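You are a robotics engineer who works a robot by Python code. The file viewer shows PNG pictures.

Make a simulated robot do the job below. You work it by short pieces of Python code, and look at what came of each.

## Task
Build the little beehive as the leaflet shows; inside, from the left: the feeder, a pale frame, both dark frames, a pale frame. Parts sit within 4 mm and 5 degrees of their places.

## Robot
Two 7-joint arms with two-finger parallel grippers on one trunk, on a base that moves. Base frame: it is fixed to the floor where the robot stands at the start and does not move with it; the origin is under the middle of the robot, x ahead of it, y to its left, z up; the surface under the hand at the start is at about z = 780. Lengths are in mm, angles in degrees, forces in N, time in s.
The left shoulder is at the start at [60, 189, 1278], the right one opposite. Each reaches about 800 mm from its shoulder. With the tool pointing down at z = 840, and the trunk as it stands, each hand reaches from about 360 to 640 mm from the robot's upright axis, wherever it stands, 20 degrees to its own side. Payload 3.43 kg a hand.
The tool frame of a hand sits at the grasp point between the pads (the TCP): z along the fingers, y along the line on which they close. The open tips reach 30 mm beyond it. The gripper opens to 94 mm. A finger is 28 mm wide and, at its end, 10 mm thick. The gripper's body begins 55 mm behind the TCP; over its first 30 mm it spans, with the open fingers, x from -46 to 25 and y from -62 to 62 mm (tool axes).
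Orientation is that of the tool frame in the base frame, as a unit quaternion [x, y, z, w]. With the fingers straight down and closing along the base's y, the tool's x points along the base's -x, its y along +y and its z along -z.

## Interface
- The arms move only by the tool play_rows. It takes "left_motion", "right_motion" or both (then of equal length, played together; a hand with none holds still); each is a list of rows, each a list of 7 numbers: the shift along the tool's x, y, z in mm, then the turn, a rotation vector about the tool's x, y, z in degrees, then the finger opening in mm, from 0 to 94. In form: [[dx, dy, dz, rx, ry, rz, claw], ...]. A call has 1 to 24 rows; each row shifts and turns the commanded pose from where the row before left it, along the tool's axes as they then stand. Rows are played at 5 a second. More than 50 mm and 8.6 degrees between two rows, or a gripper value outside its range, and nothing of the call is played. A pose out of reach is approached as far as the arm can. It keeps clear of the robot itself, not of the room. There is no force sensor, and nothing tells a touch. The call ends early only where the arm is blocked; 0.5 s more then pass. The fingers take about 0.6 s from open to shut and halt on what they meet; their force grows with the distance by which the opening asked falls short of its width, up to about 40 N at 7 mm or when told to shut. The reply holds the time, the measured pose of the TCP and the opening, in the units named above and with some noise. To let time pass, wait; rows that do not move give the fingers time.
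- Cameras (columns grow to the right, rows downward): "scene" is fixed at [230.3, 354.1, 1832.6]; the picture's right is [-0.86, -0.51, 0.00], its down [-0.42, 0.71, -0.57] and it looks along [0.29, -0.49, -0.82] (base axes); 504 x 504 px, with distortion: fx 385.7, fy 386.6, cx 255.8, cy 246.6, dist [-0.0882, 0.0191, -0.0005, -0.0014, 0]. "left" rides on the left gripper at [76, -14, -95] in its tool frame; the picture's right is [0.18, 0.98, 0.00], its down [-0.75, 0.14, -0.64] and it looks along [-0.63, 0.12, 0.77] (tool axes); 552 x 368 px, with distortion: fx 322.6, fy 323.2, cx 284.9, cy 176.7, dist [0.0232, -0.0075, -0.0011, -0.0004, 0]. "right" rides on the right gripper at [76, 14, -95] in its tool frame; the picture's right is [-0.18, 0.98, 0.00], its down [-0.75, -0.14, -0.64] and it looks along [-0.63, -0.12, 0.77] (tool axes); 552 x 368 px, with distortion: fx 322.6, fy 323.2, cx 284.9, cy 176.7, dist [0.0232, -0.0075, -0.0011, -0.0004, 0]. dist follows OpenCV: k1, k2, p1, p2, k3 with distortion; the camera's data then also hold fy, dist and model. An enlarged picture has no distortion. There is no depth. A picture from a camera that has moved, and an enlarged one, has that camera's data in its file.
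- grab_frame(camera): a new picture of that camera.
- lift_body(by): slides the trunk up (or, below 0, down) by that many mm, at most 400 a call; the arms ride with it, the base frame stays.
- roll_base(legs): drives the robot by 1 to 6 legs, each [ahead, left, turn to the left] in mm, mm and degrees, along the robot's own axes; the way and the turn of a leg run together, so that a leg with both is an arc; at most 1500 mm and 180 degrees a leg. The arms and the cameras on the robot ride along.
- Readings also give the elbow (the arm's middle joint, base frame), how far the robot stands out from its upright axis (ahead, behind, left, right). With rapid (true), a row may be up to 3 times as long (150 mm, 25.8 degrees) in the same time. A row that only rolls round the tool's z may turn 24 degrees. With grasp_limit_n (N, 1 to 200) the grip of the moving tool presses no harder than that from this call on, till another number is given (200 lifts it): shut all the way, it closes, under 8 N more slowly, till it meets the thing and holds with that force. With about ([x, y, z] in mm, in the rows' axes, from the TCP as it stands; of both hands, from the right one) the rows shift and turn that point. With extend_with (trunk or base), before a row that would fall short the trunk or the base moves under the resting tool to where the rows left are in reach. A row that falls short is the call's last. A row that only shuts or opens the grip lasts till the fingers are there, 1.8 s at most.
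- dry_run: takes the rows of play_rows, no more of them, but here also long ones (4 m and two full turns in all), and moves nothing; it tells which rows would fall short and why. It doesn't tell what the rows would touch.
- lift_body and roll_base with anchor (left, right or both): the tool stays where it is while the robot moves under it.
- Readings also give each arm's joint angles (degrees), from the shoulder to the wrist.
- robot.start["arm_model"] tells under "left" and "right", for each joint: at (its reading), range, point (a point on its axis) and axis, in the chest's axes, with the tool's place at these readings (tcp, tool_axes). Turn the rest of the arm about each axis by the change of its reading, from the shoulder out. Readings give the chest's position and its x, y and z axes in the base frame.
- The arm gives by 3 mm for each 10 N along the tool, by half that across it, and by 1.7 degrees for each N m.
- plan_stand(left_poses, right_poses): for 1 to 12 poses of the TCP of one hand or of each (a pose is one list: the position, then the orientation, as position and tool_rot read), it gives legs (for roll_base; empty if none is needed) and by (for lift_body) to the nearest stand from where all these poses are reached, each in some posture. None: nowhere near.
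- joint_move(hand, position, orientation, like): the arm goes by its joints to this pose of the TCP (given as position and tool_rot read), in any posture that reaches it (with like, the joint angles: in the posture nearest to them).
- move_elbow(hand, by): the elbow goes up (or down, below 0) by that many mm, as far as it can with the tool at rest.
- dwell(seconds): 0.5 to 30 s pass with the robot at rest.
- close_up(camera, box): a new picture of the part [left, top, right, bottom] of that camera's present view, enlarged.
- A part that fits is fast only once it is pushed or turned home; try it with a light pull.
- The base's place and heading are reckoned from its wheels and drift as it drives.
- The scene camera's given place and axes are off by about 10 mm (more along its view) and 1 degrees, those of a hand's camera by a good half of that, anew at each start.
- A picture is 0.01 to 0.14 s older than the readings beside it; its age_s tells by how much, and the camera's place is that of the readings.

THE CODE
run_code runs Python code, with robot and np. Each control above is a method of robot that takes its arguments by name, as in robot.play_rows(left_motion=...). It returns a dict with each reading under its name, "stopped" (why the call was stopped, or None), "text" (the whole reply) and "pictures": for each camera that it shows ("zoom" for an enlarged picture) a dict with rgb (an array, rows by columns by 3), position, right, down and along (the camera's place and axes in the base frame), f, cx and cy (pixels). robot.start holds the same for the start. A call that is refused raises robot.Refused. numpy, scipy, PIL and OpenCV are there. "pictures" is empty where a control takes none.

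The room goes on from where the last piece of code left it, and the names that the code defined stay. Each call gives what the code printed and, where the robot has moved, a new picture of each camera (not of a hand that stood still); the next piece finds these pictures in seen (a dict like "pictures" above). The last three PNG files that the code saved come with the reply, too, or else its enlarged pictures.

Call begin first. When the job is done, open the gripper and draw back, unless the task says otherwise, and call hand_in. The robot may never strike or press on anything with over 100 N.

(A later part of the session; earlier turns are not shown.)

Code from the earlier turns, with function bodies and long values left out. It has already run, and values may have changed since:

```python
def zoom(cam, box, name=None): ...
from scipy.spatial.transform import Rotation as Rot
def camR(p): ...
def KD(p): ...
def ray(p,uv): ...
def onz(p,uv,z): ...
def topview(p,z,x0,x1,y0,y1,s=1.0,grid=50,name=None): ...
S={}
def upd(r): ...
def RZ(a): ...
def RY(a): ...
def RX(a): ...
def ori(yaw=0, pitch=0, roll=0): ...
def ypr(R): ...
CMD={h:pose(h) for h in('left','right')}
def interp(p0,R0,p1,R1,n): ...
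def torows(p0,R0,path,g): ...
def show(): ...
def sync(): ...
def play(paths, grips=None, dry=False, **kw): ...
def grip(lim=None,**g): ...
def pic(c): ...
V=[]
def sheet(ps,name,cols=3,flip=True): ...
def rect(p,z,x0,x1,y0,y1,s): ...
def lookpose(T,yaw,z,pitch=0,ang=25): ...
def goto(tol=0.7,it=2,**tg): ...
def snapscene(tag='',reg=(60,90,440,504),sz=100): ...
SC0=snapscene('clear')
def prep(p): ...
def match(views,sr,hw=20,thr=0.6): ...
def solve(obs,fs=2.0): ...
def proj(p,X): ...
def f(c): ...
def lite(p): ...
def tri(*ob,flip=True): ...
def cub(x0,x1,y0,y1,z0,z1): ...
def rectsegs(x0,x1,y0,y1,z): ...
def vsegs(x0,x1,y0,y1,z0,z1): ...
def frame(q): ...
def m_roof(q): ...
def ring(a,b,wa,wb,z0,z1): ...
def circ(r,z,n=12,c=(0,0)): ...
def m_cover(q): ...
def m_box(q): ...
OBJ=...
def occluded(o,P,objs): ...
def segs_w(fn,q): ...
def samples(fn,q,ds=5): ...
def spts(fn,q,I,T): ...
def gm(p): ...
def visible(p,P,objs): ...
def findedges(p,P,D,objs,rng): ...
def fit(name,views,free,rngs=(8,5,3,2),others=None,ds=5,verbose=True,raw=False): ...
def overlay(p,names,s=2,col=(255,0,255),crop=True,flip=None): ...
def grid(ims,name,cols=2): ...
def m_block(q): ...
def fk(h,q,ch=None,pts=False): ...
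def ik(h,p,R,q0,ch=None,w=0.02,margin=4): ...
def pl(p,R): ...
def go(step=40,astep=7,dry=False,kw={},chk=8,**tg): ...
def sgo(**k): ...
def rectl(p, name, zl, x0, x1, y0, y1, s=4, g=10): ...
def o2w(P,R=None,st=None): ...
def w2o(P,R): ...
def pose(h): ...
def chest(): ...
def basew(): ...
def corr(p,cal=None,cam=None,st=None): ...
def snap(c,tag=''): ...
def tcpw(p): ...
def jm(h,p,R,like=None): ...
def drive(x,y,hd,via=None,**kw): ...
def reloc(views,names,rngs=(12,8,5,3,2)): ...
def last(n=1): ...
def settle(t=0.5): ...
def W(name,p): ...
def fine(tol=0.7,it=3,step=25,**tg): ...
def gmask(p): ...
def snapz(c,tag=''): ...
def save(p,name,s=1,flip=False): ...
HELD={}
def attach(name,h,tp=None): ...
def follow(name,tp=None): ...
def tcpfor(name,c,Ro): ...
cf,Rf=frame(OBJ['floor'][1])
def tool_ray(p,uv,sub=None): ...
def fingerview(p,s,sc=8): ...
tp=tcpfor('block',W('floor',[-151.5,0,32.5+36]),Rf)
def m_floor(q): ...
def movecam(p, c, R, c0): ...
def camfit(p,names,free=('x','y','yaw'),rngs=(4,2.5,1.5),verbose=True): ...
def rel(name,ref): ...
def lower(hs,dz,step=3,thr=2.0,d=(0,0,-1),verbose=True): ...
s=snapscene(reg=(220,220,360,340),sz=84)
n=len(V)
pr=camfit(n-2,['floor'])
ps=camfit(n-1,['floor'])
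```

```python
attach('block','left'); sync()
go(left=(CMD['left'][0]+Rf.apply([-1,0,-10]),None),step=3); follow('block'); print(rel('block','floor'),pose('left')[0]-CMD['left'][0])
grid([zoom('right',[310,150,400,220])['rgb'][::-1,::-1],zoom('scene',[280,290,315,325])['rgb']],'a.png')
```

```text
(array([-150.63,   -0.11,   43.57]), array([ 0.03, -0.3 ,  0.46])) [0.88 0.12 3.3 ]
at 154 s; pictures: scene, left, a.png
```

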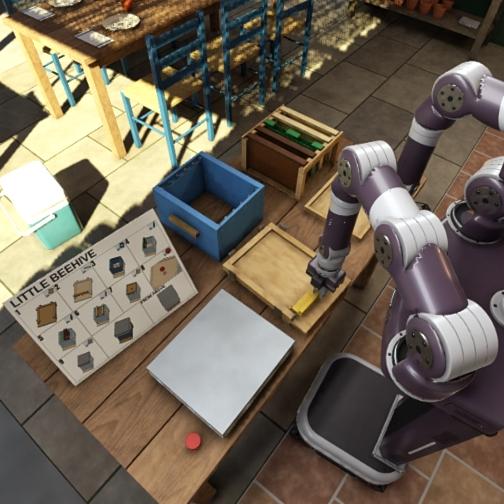

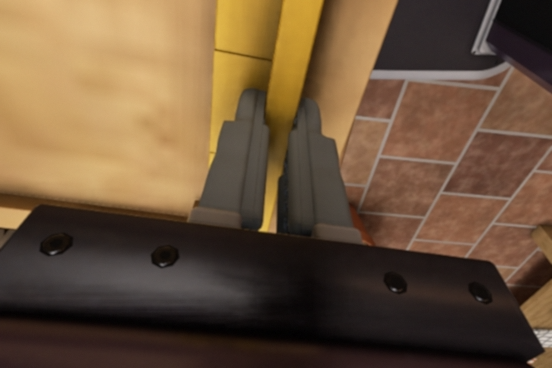

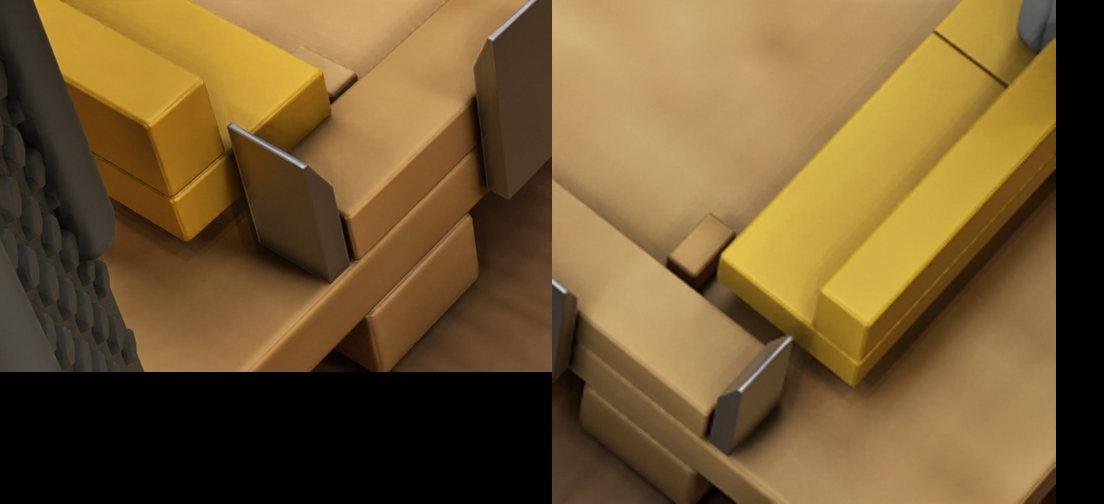

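```python
go(left=(CMD['left'][0]+Rf.apply([0,0,4]),None),step=3); follow('block'); print(rel('block','floor'),pose('left')[0]-CMD['left'][0])
go(left=(CMD['left'][0]+Rf.apply([-3.5,0,0]),None),step=3); follow('block'); print(rel('block','floor'),pose('left')[0]-CMD['left'][0])
go(left=(CMD['left'][0]+Rf.apply([0,0,-6]),None),step=3); follow('block'); print(rel('block','floor'),pose('left')[0]-CMD['left'][0])
grid([zoom('right',[310,150,400,220])['rgb'][::-1,::-1],zoom('scene',[280,290,315,325])['rgb']],'a.png')
```

```text
(array([-151.09,    1.63,   44.5 ]), array([0.19, 0.07, 0.91])) [0.97 1.52 0.2 ]
(array([-156.06,    1.5 ,   43.79]), array([0.03, 0.05, 0.75])) [-0.49  1.77 -0.5 ]
(array([-154.41,    0.01,   41.47]), array([-0.22, -0.3 ,  0.46])) [0.62 0.28 3.2 ]
at 156 s; pictures: scene, a.png
```

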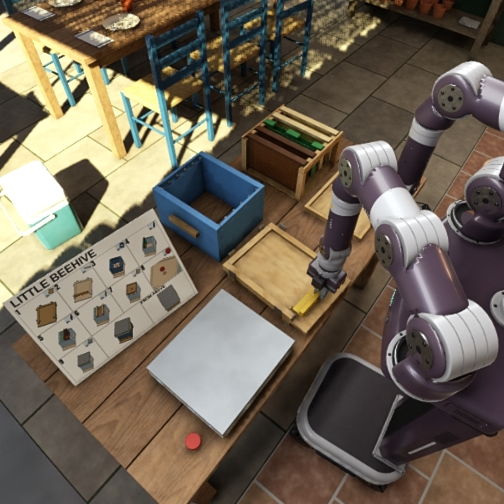

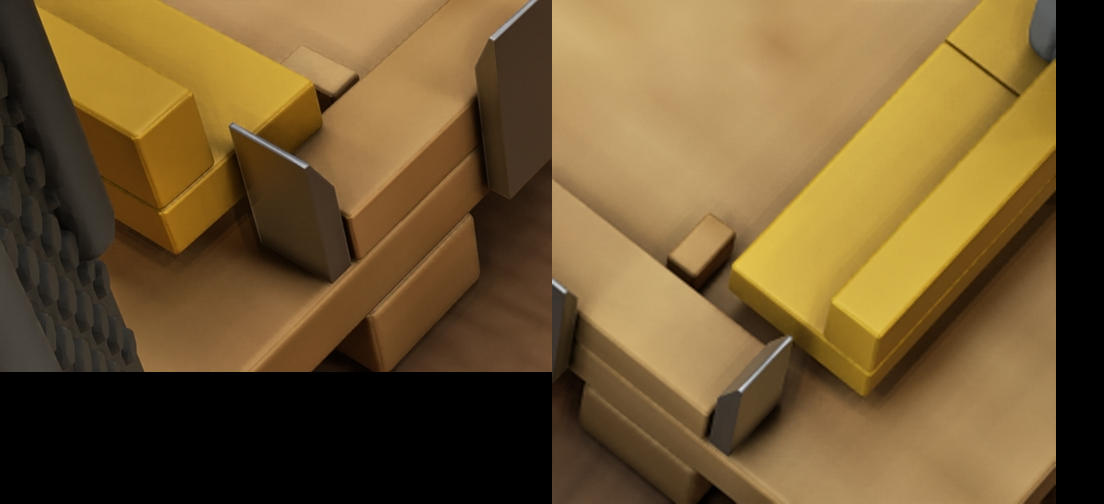

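```python
settle(); follow('block'); print(rel('block','floor'),pose('left')[0]-CMD['left'][0])
snapz('right'); s=snapscene(reg=(220,220,360,340),sz=84); n=len(V)
pr=camfit(n-2,['floor']); ps=camfit(n-1,['floor'])
fit('block',[pr,ps],['x','y','z','yaw','rx'],rngs=(3,2,1.5),ds=3); print(rel('block','floor'))
def zov(p,box,names,s=1.5):
    z=zoom(p['cam'],box)
    z.update({k:p[k] for k in('position','right','down','along')}); z['cam']=None
    return overlay(z,names,s,flip=p['cam']!='scene')
grid([zov(pr,[310,150,400,220],['block','floor']),zov(ps,[280,290,315,325],['block','floor'])],'a.png')
```

```text
(array([-154.41,    0.01,   41.37]), array([-0.22, -0.3 ,  0.46])) [0.62 0.28 3.1 ]
camfit right [-0.37 -0.44  0.  ]
camfit scene [1.93 1.4  0.  ]
block {'x': 352.3, 'y': -237.9, 'z': 819.3, 'yaw': -10.5, 'L': 188.0, 'D': 36.0, 't': 12.0, 'hf': 11.5, 'H': 26.0, 'ry': -0.3, 'rx': -0.4}
   [(46, 0.1), (185, 0.2)]
(array([-154.32,   -0.58,   40.64]), array([-0.28, -0.3 , -0.39]))
at 157 s; pictures: scene, a.png
```

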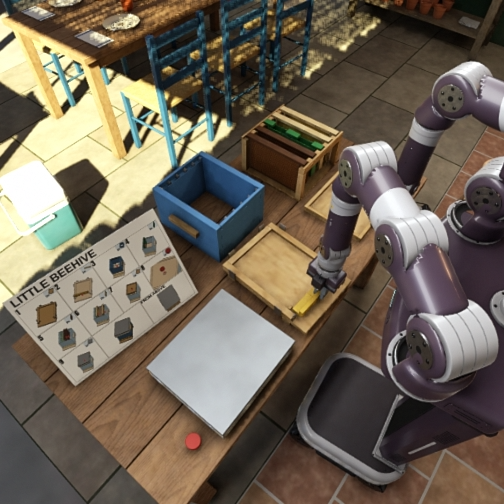

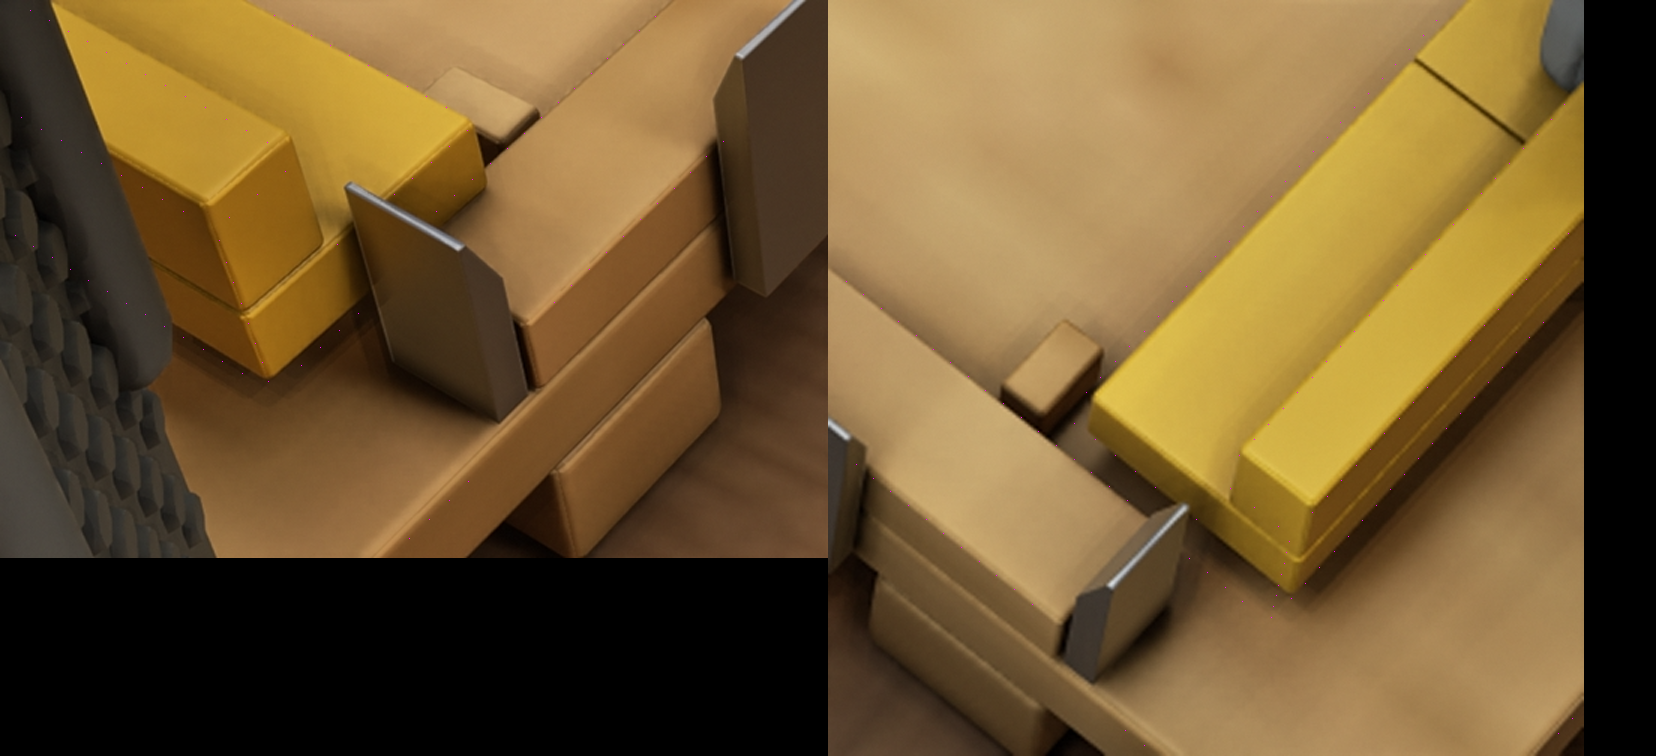

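```python
go(left=(CMD['left'][0]+Rf.apply([0,0,6]),None),step=3)
go(left=(CMD['left'][0]+Rf.apply([0,3,0]),None),step=3); print(pose('left')[0],pose('left')[0]-CMD['left'][0])
a=[zoom('right',[310,150,400,220])['rgb'][::-1,::-1],zoom('scene',[280,290,315,325])['rgb'][100:472]]
go(left=(CMD['left'][0]+Rf.apply([0,0,-7]),None),step=2); print(pose('left')[0],pose('left')[0]-CMD['left'][0])
grid(a+[zoom('right',[310,150,400,220])['rgb'][::-1,::-1],zoom('scene',[280,290,315,325])['rgb'][100:472]],'a.png')
```

```text
[ 357.45 -236.52  870.5 ] [ 1.87 -0.36  1.8 ]
[ 355.35 -236.43  863.  ] [-0.23 -0.28  1.3 ]
at 159 s; pictures: scene, left, a.png
```

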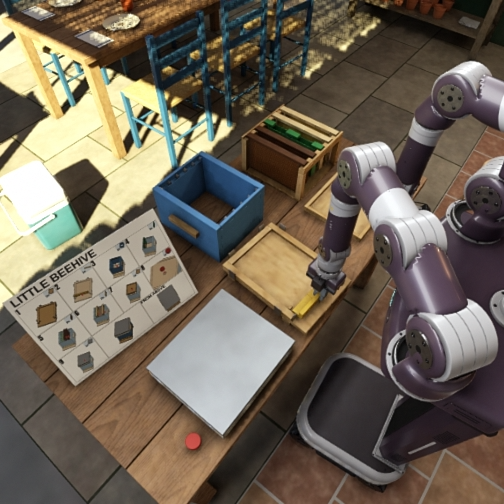

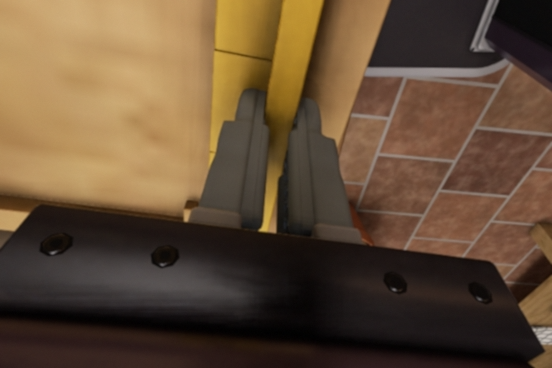

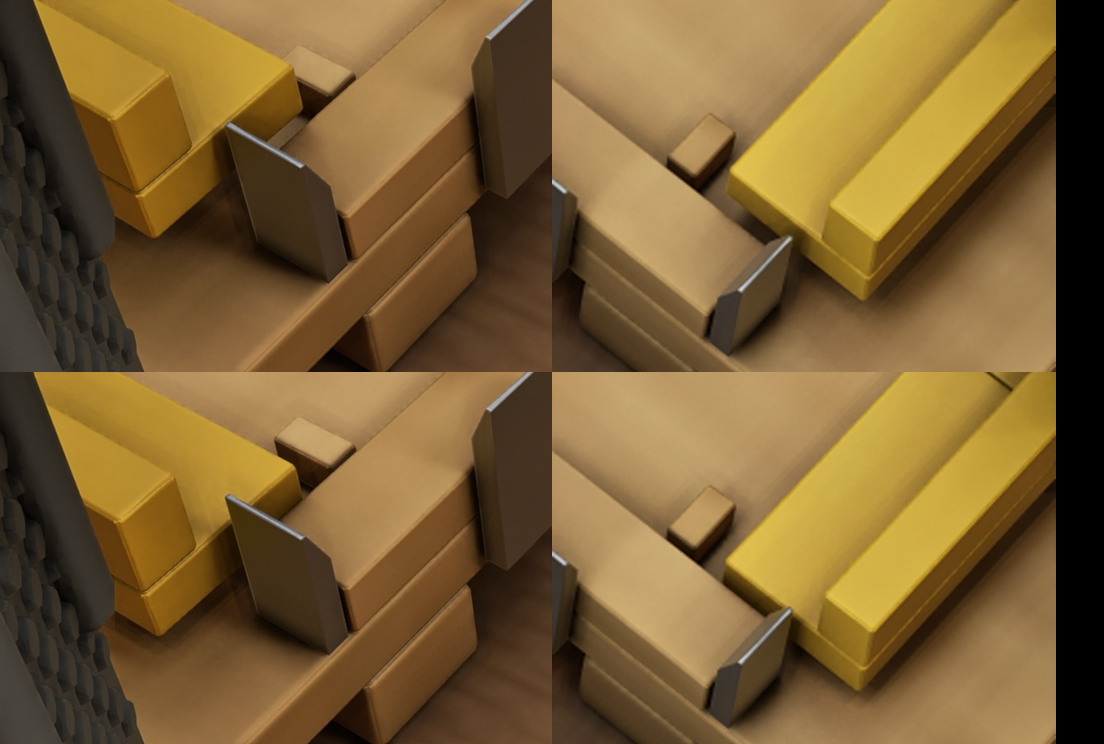

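```python
go(left=(CMD['left'][0]+Rf.apply([0,0,-7.5]),None),step=2); print(pose('left')[0],pose('left')[0]-CMD['left'][0])
a=[zoom('right',[310,150,400,220])['rgb'][::-1,::-1],zoom('scene',[280,290,315,325])['rgb'][100:472]]
go(left=(CMD['left'][0]+Rf.apply([5,0,0]),None),step=2); print(pose('left')[0],pose('left')[0]-CMD['left'][0])
grid(a+[zoom('right',[310,150,400,220])['rgb'][::-1,::-1],zoom('scene',[280,290,315,325])['rgb'][100:472]],'a.png')
```

```text
[ 353.95 -236.14  858.1 ] [-1.63  0.01  3.9 ]
[ 360.66 -236.7   857.3 ] [0.15 0.34 3.1 ]
at 161 s; pictures: scene, left, a.png
```

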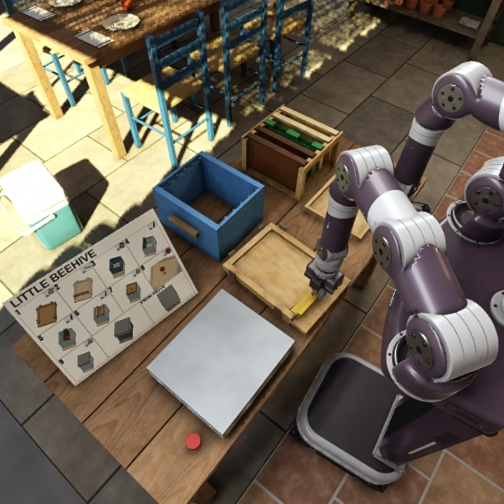

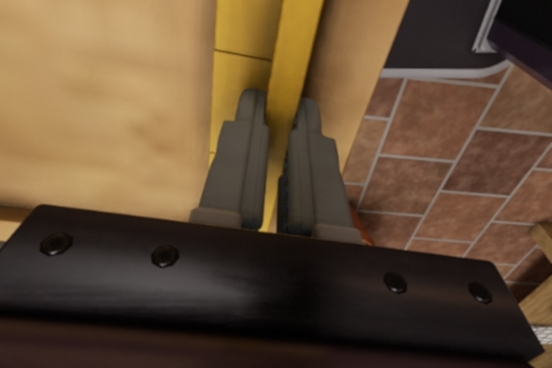

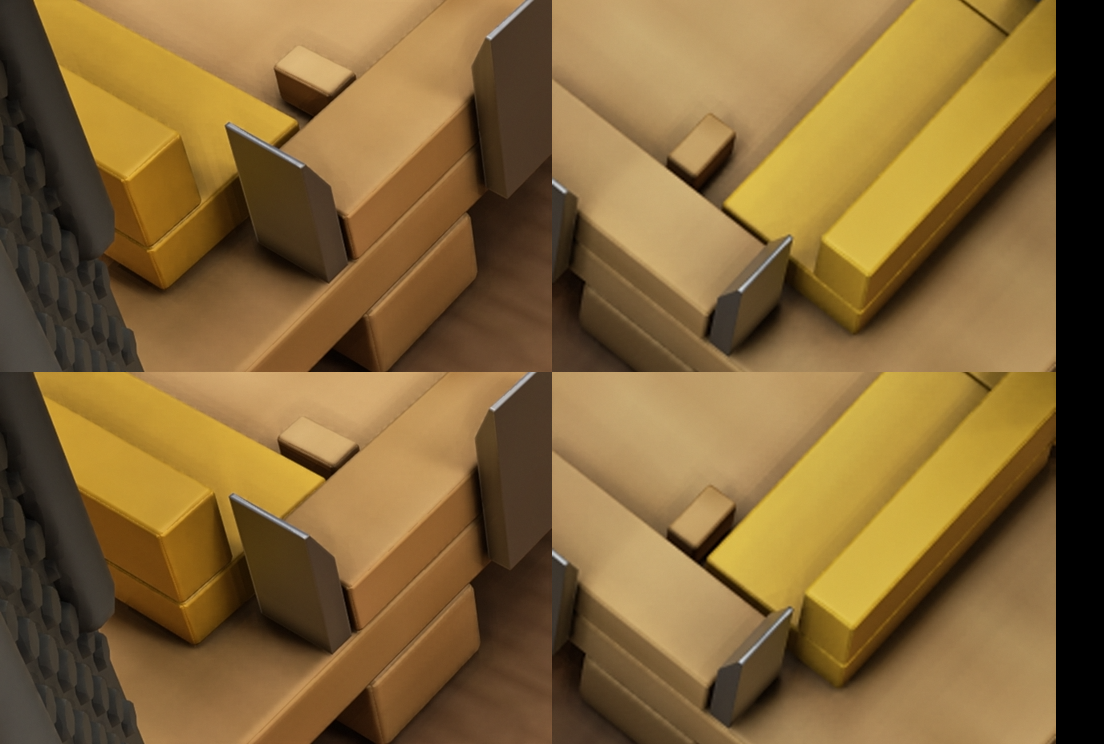

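```python
go(left=(CMD['left'][0]+Rf.apply([1.5,0,0.5]),None),step=2); print(pose('left')[0],pose('left')[0]-CMD['left'][0])
a=[zoom('right',[310,150,400,220])['rgb'][::-1,::-1],zoom('scene',[280,290,315,325])['rgb'][100:472]]
grip(left=26); settle(); print(pose('left')[0])
go(left=(CMD['left'][0]+[0,0,50],None),step=12); del HELD['block']
grid(a+[zoom('right',[310,150,400,220])['rgb'][::-1,::-1],zoom('scene',[280,290,315,325])['rgb'][100:472]],'a.png')
sgo(left=([380,-100,1060],ori(0))); grip(left=94)
sgo(left=([380,50,1080],ori(0)),right=([310,-260,990],ori(-5,-5))); settle()
snapz('right'); s=snapscene(reg=(220,220,360,340),sz=84); n=len(V)
pr=camfit(n-2,['floor']); ps=camfit(n-1,['floor'])
c=W('floor',[-151,0,32.5]); OBJ['block'][1].update(x=c[0],y=c[1],z=c[2],rx=0,ry=0,yaw=-10.2)
fit('block',[pr,ps],['x','y','yaw','L'],rngs=(3,2,1.5),ds=3); print(rel('block','floor'))
grid([rectl(p,'floor',44.5,-165,-85,-135,135,5) for p in (pr,ps)],'b.png',1)
```

```text
[ 361.95 -236.19  856.7 ] [-0.03  1.12  2.  ]
[ 363.26 -236.98  856.3 ]
camfit right [-0.46 -0.69  0.  ]
camfit scene [1.68 1.3  0.  ]
block {'x': 357.0, 'y': -239.5, 'z': 811.2, 'yaw': -10.4, 'L': 187.5, 'D': 36.0, 't': 12.0, 'hf': 11.5, 'H': 26.0, 'ry': 0.0, 'rx': 0.0}
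   [(160, 0.3), (213, 0.1)]
(array([-149.43,   -1.37,   32.5 ]), array([-0.17,  0.  ,  0.  ]))
at 171 s; pictures: scene, right, left, a.png, b.png
```

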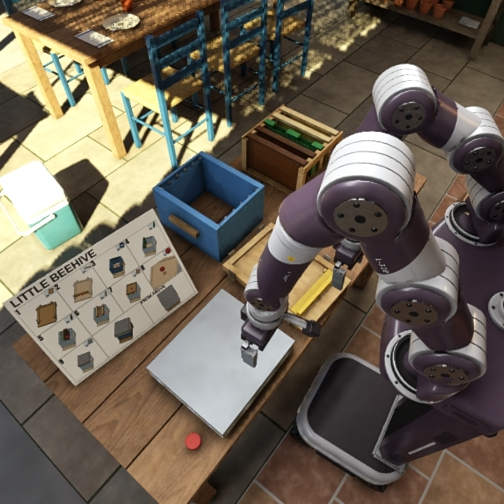

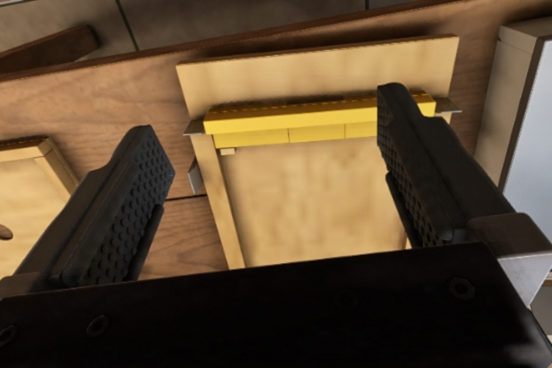

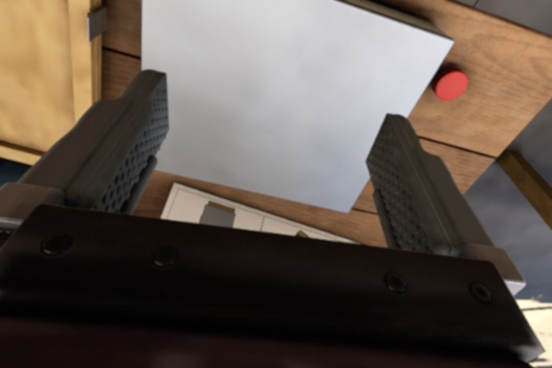

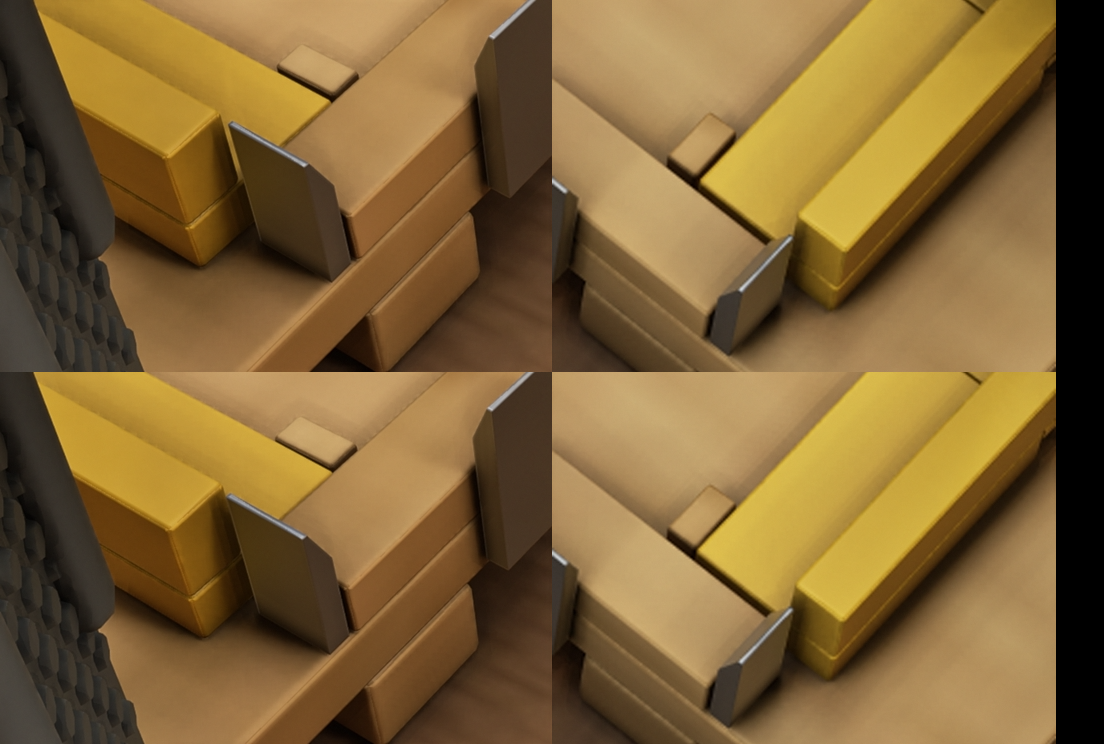

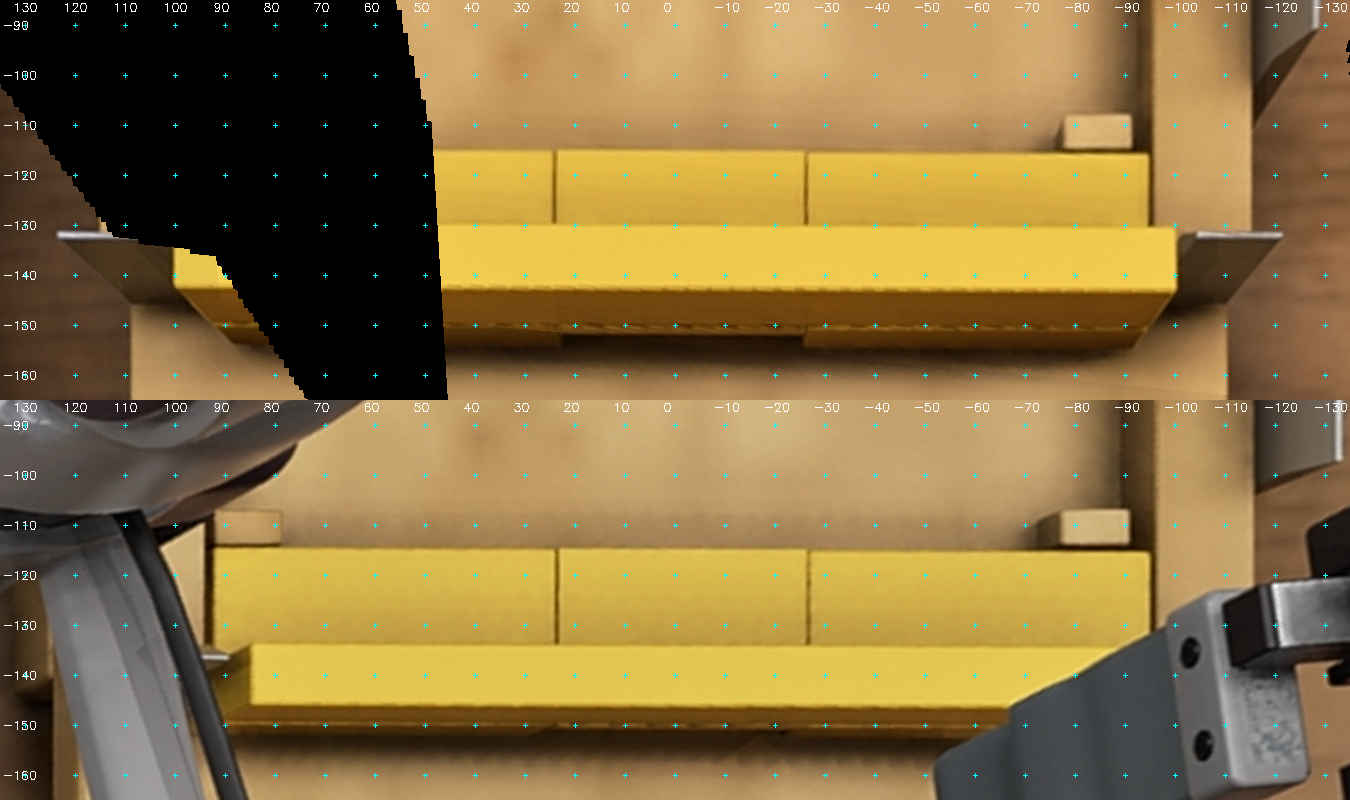

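```python
sgo(left=([400,0,1100],ori(0)),right=([400,-400,1100],ori(0)))
drive(250,-267,-6.3); settle()
snapz('left');snapz('right')
def m_box(q):
    a,b,h,w,we=q['L']/2,q['W']/2,q['h'],q['w'],q['we']
    C=ring(a,b,we,w,0,h)+ring(a,b,20,w,0,h-15)+[cub(-60,60,b,b+18,100,120),cub(-60,60,-b-18,-b,100,120)]
    return C,rectsegs(-a,a,-b,b,h)+rectsegs(-a+we,a-we,-b+w,b-w,h)+(rectsegs(-a,a,-b,b,0) if q.get('bot',1) else [])+vsegs(-a,a,-b,b,0,h)
OBJ['box']=(m_box,OBJ['box'][1])
reloc(last(2),['floor','roof','cover','box'])
show()
grid([overlay(i,list(OBJ),1.5) for i in last(2)],'a.png')
```

```text
base [ 250.49 -269.49   -6.99] [411.0, 255.0, 267.0, 260.0]
_all {'x': 551.4, 'y': -399.9, 'z': 0.0, 'yaw': 0.0}
   [(182, 0.6), (180, 0.3)]
OFF [1.01 2.19 0.51] base [ 252.34 -269.27   -6.89]
left [ 633.6 -108.  1099.6] [-6.6   0.36 -0.21] g 93.9 j [3.1, 28.7, -3.3, 135.1, 0.7, 19.2, -3.7] err [0. 0. 0.]
right [ 587.7 -508.8 1097.2] [-6.6   0.01 -0.11] g 94.1 j [1.7, 38.0, -20.6, 143.1, -0.4, 19.3, -1.4] err [0. 0. 0.]
t 176.3 base [248.9, -273.7, -7.4] chest [248.3, -274.2, 1279.8]
at 176 s; pictures: scene, right, left, a.png
```

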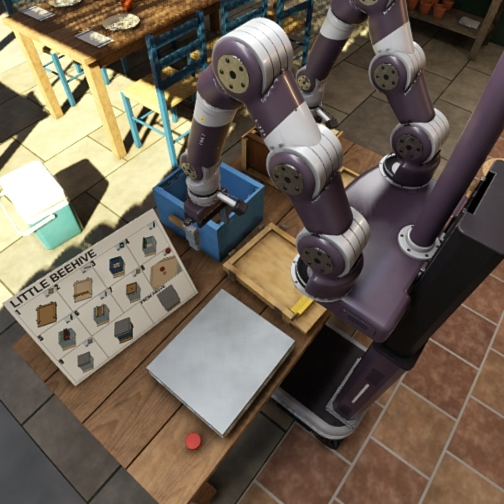

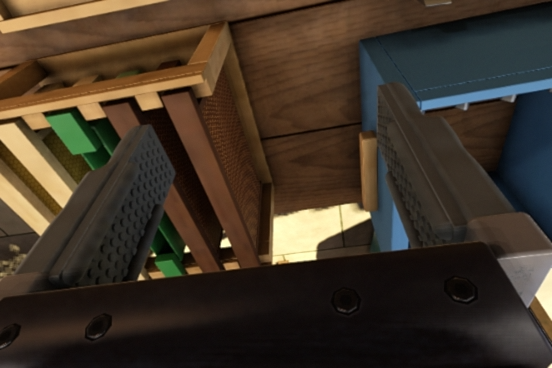

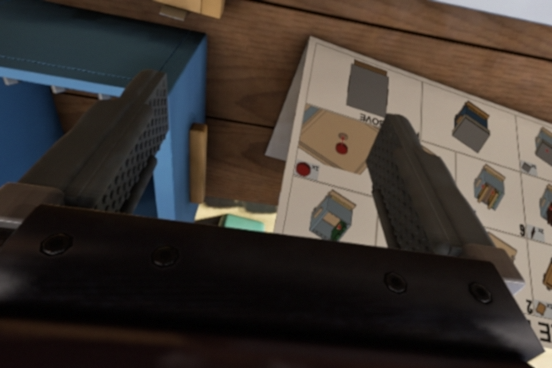

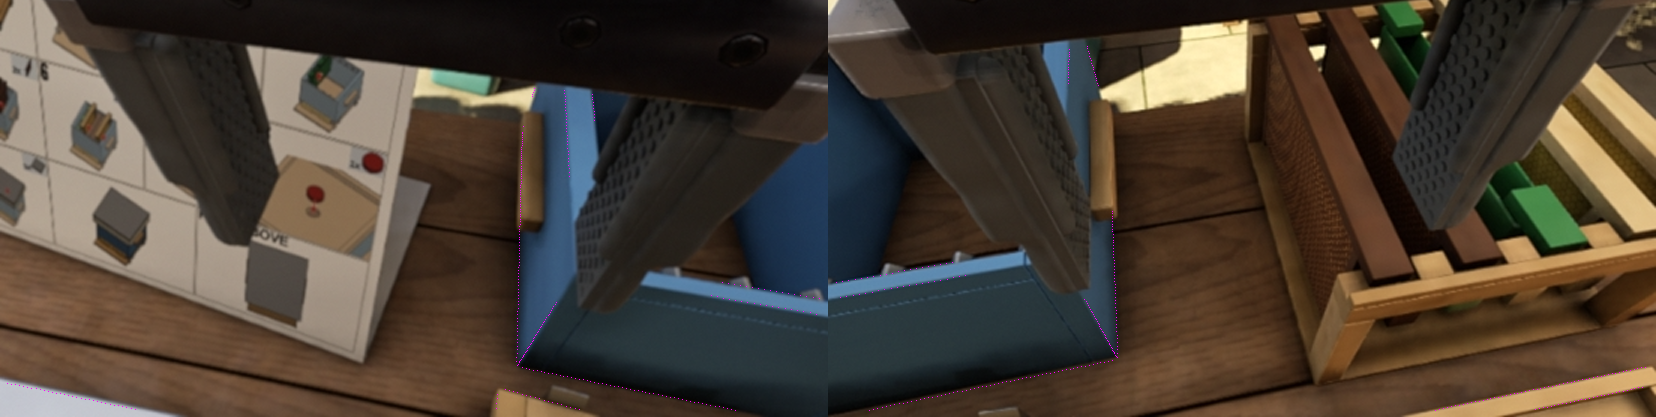

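```python
n0=len(V)
sgo(left=([620,-60,1120],ori(-30)),right=([690,-320,1070],ori(-6))); settle(); snapz('right'); snapz('left')
sgo(right=([770,-340,1020],ori(-10))); settle(); snapz('right')
sgo(right=([730,-430,1060],ori(100))); settle(); snapz('right')
sgo(right=([670,-600,1070],ori(-70))); settle(); snapz('right')
sgo(right=([580,-690,1080],ori(-6))); settle(); snapz('right')
sgo(right=([660,-690,1040],ori(-16))); settle(); snapz('right')
show()
grid([overlay(i,list(OBJ),1.5) for i in range(n0,len(V))],'a.png')
```

```text
left [ 618.6  -60.4 1120.4] [-29.98  -0.08  -0.14] g 93.9 j [12.6, 24.0, -3.6, 137.3, 0.6, 22.6, -36.4] err [-1.4 -0.4  0.4]
right [ 660.  -688.1 1040.3] [-16.28  -0.11  -0.02] g 94.1 j [24.5, 52.3, -5.3, 102.2, 0.0, 30.9, -15.0] err [0.  1.9 0.3]
t 196.3 base [248.9, -273.7, -7.4] chest [248.1, -274.0, 1280.0]
at 196 s; pictures: scene, right, left, a.png
```

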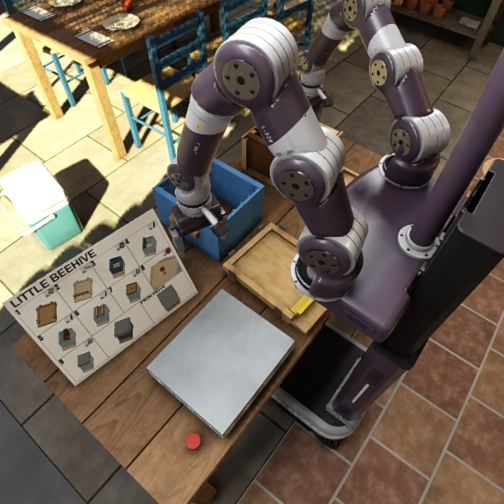

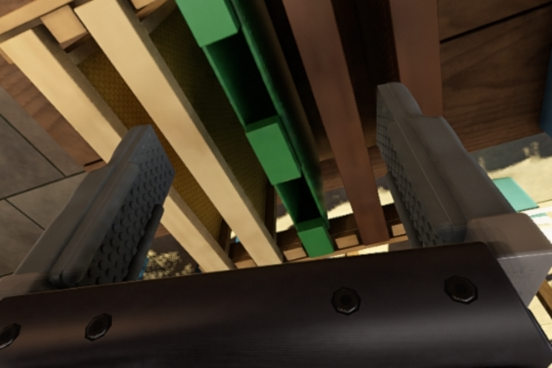

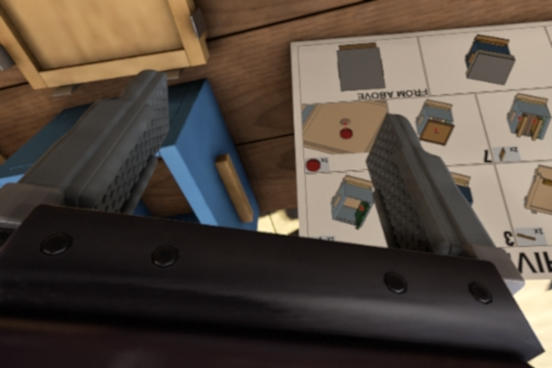

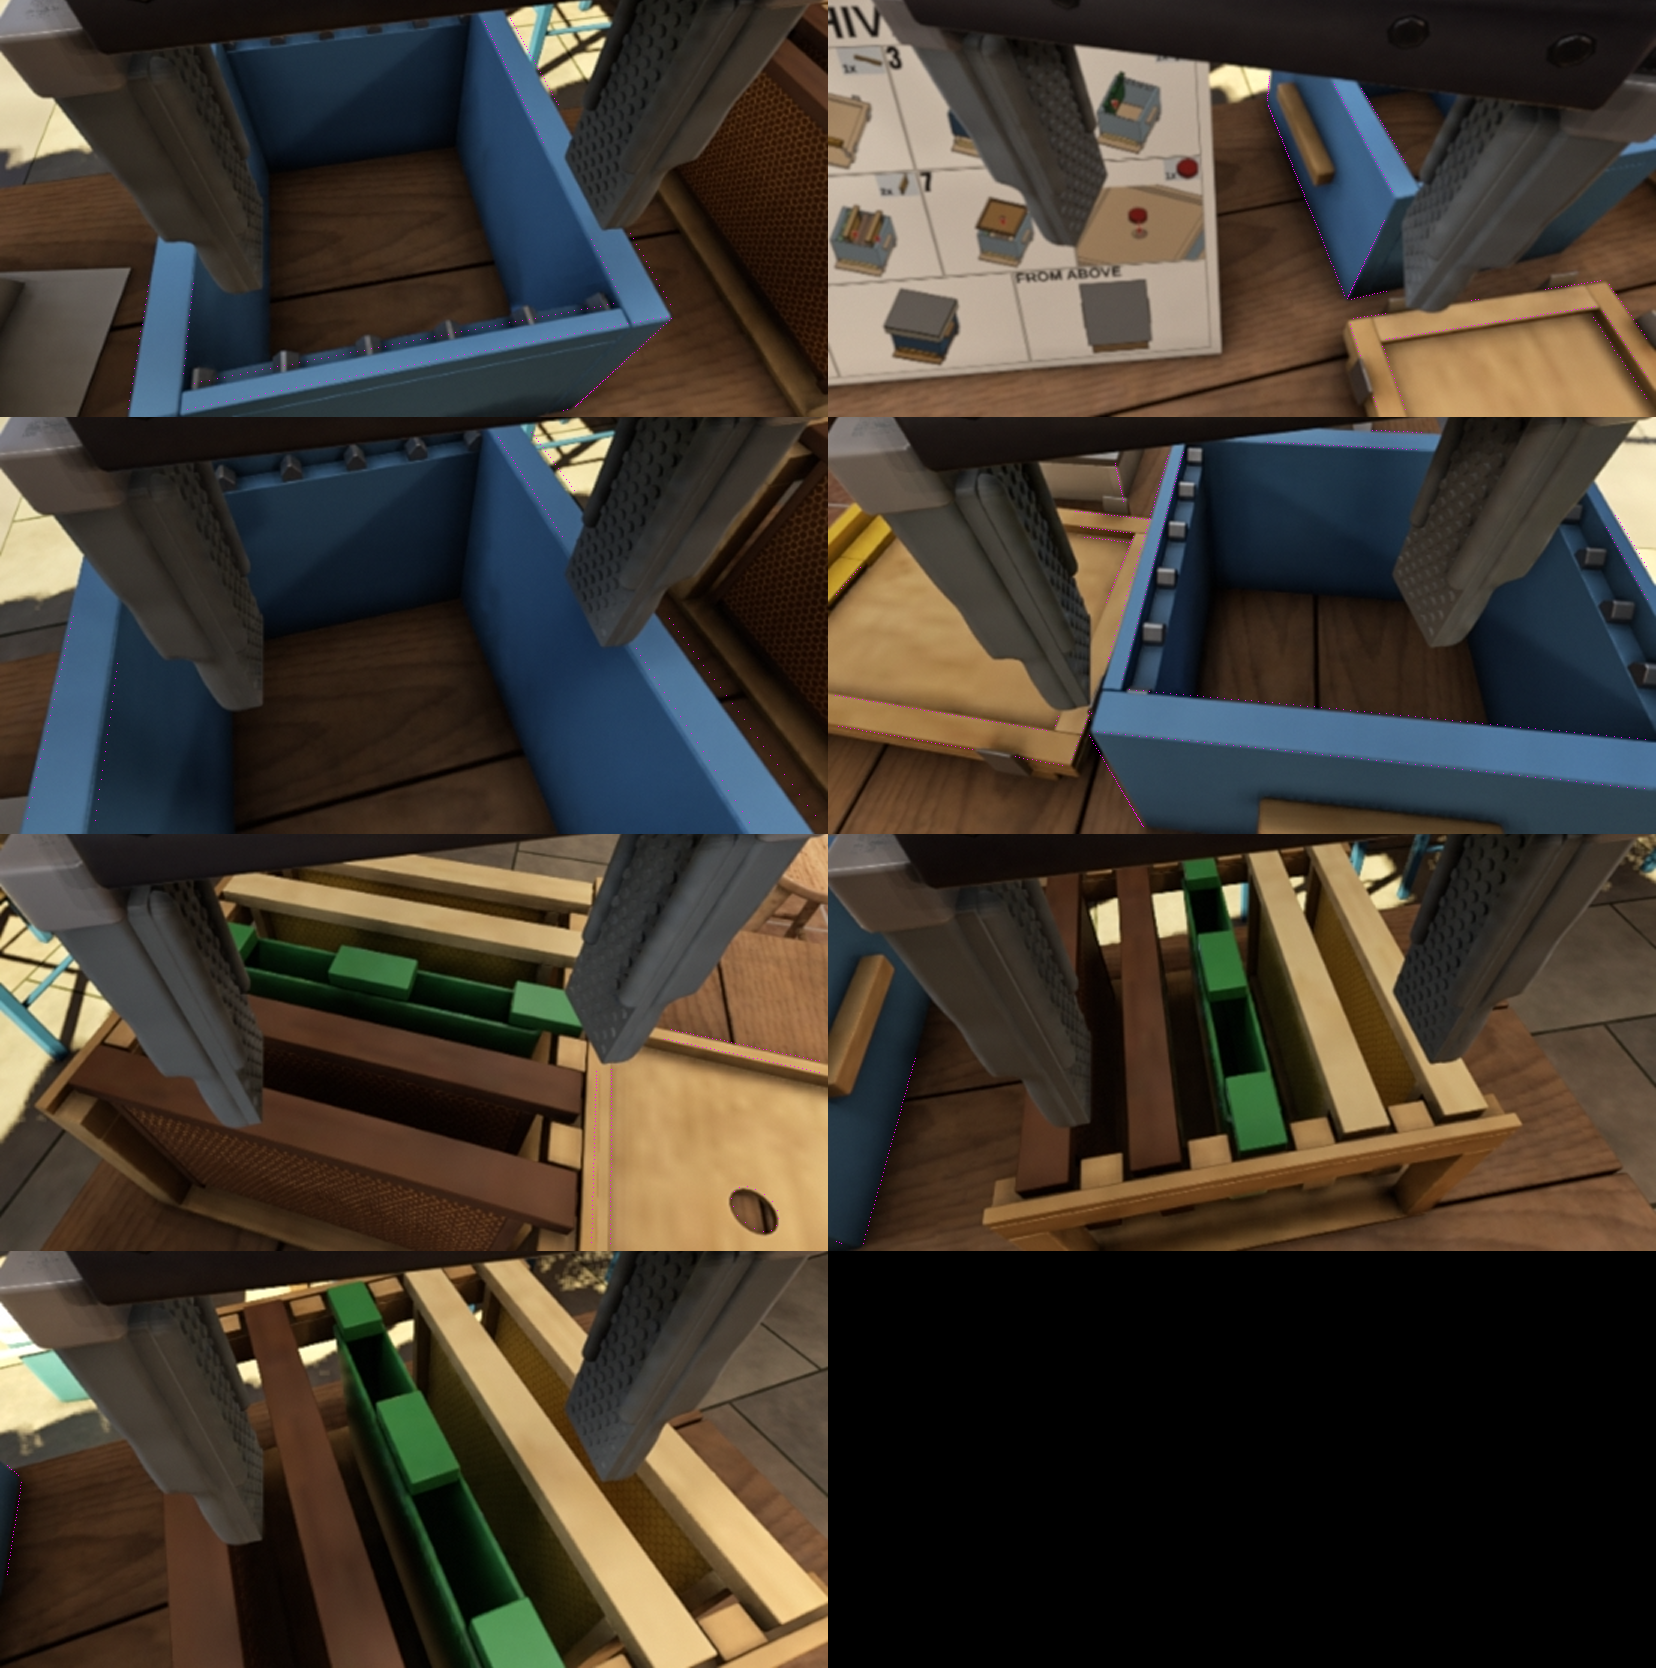

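```python
pb=[camfit(i,['box'],rngs=(6,4,2.5,1.5)) for i in (n0,n0+2,n0+3)]
grid([rectl(pb[0],'box',165,-145,-95,-125,125,6),rectl(pb[1],'box',165,95,145,-125,125,6),rectl(pb[2],'box',165,-145,-95,-125,125,6),rectl(pb[2],'box',165,95,145,-125,125,6)],'a.png',1)
c,R=frame(OBJ['box'][1])
# inner face of the far wall, and the outer faces of the side walls
Mfar=R*Rot.from_matrix(np.array([[0,0,-1],[0,1,0],[1,0,0]]))
Mright=R*Rot.from_matrix(np.array([[0,-1,0],[0,0,-1],[1,0,0]]))
grid([rectl(pb[1],(c,Mfar),-115,130,185,-110,110,7),rectl(pb[2],(c,Mright),115,60,185,-140,140,5)],'b.png',1)
def m_bar(q):
    a,b=q['L']/2,q['W']/2
    return [cub(-a,a,-b,b,-q['t'],0),cub(-108,108,-b+2,b-2,-140,0)],rectsegs(-a,a,-b,b,0)
def m_feed(q):
    a,b=q['L']/2,q['W']/2
    return [cub(-a,-a+q['e'],-b,b,-12,0),cub(a-q['e'],a,-b,b,-12,0),cub(-q['m'],q['m'],-b,b,-12,0),cub(-108,108,-b,b,-140,-12)],rectsegs(-a,-a+q['e'],-b,b,0)+rectsegs(a-q['e'],a,-b,b,0)+rectsegs(-q['m'],q['m'],-b,b,0)
print(tri((n0+5,(1228-828)/1.5,90+(1076-834)/1.5),(n0+6,472/1.5,90+(1618-1251)/1.5)))
print(tri((n0+5,(1268-828)/1.5,90+(1070-834)/1.5),(n0+6,527/1.5,90+(1600-1251)/1.5)))
im,_=rect(corr(SC0),945,540,880,-850,-540,2.5); save(im,'c.png')
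```

```text
camfit right [ 1.51 -2.3   0.  ]
camfit right [-10.43  -2.61   0.  ]
camfit right [-0.68  0.74  0.  ]
(array([ 632.9 , -695.53,  938.42]), array([0.69, 0.69]))
(array([ 628.49, -716.63,  941.55]), array([0.65, 0.65]))
at 196 s; pictures: a.png, b.png, c.png
```

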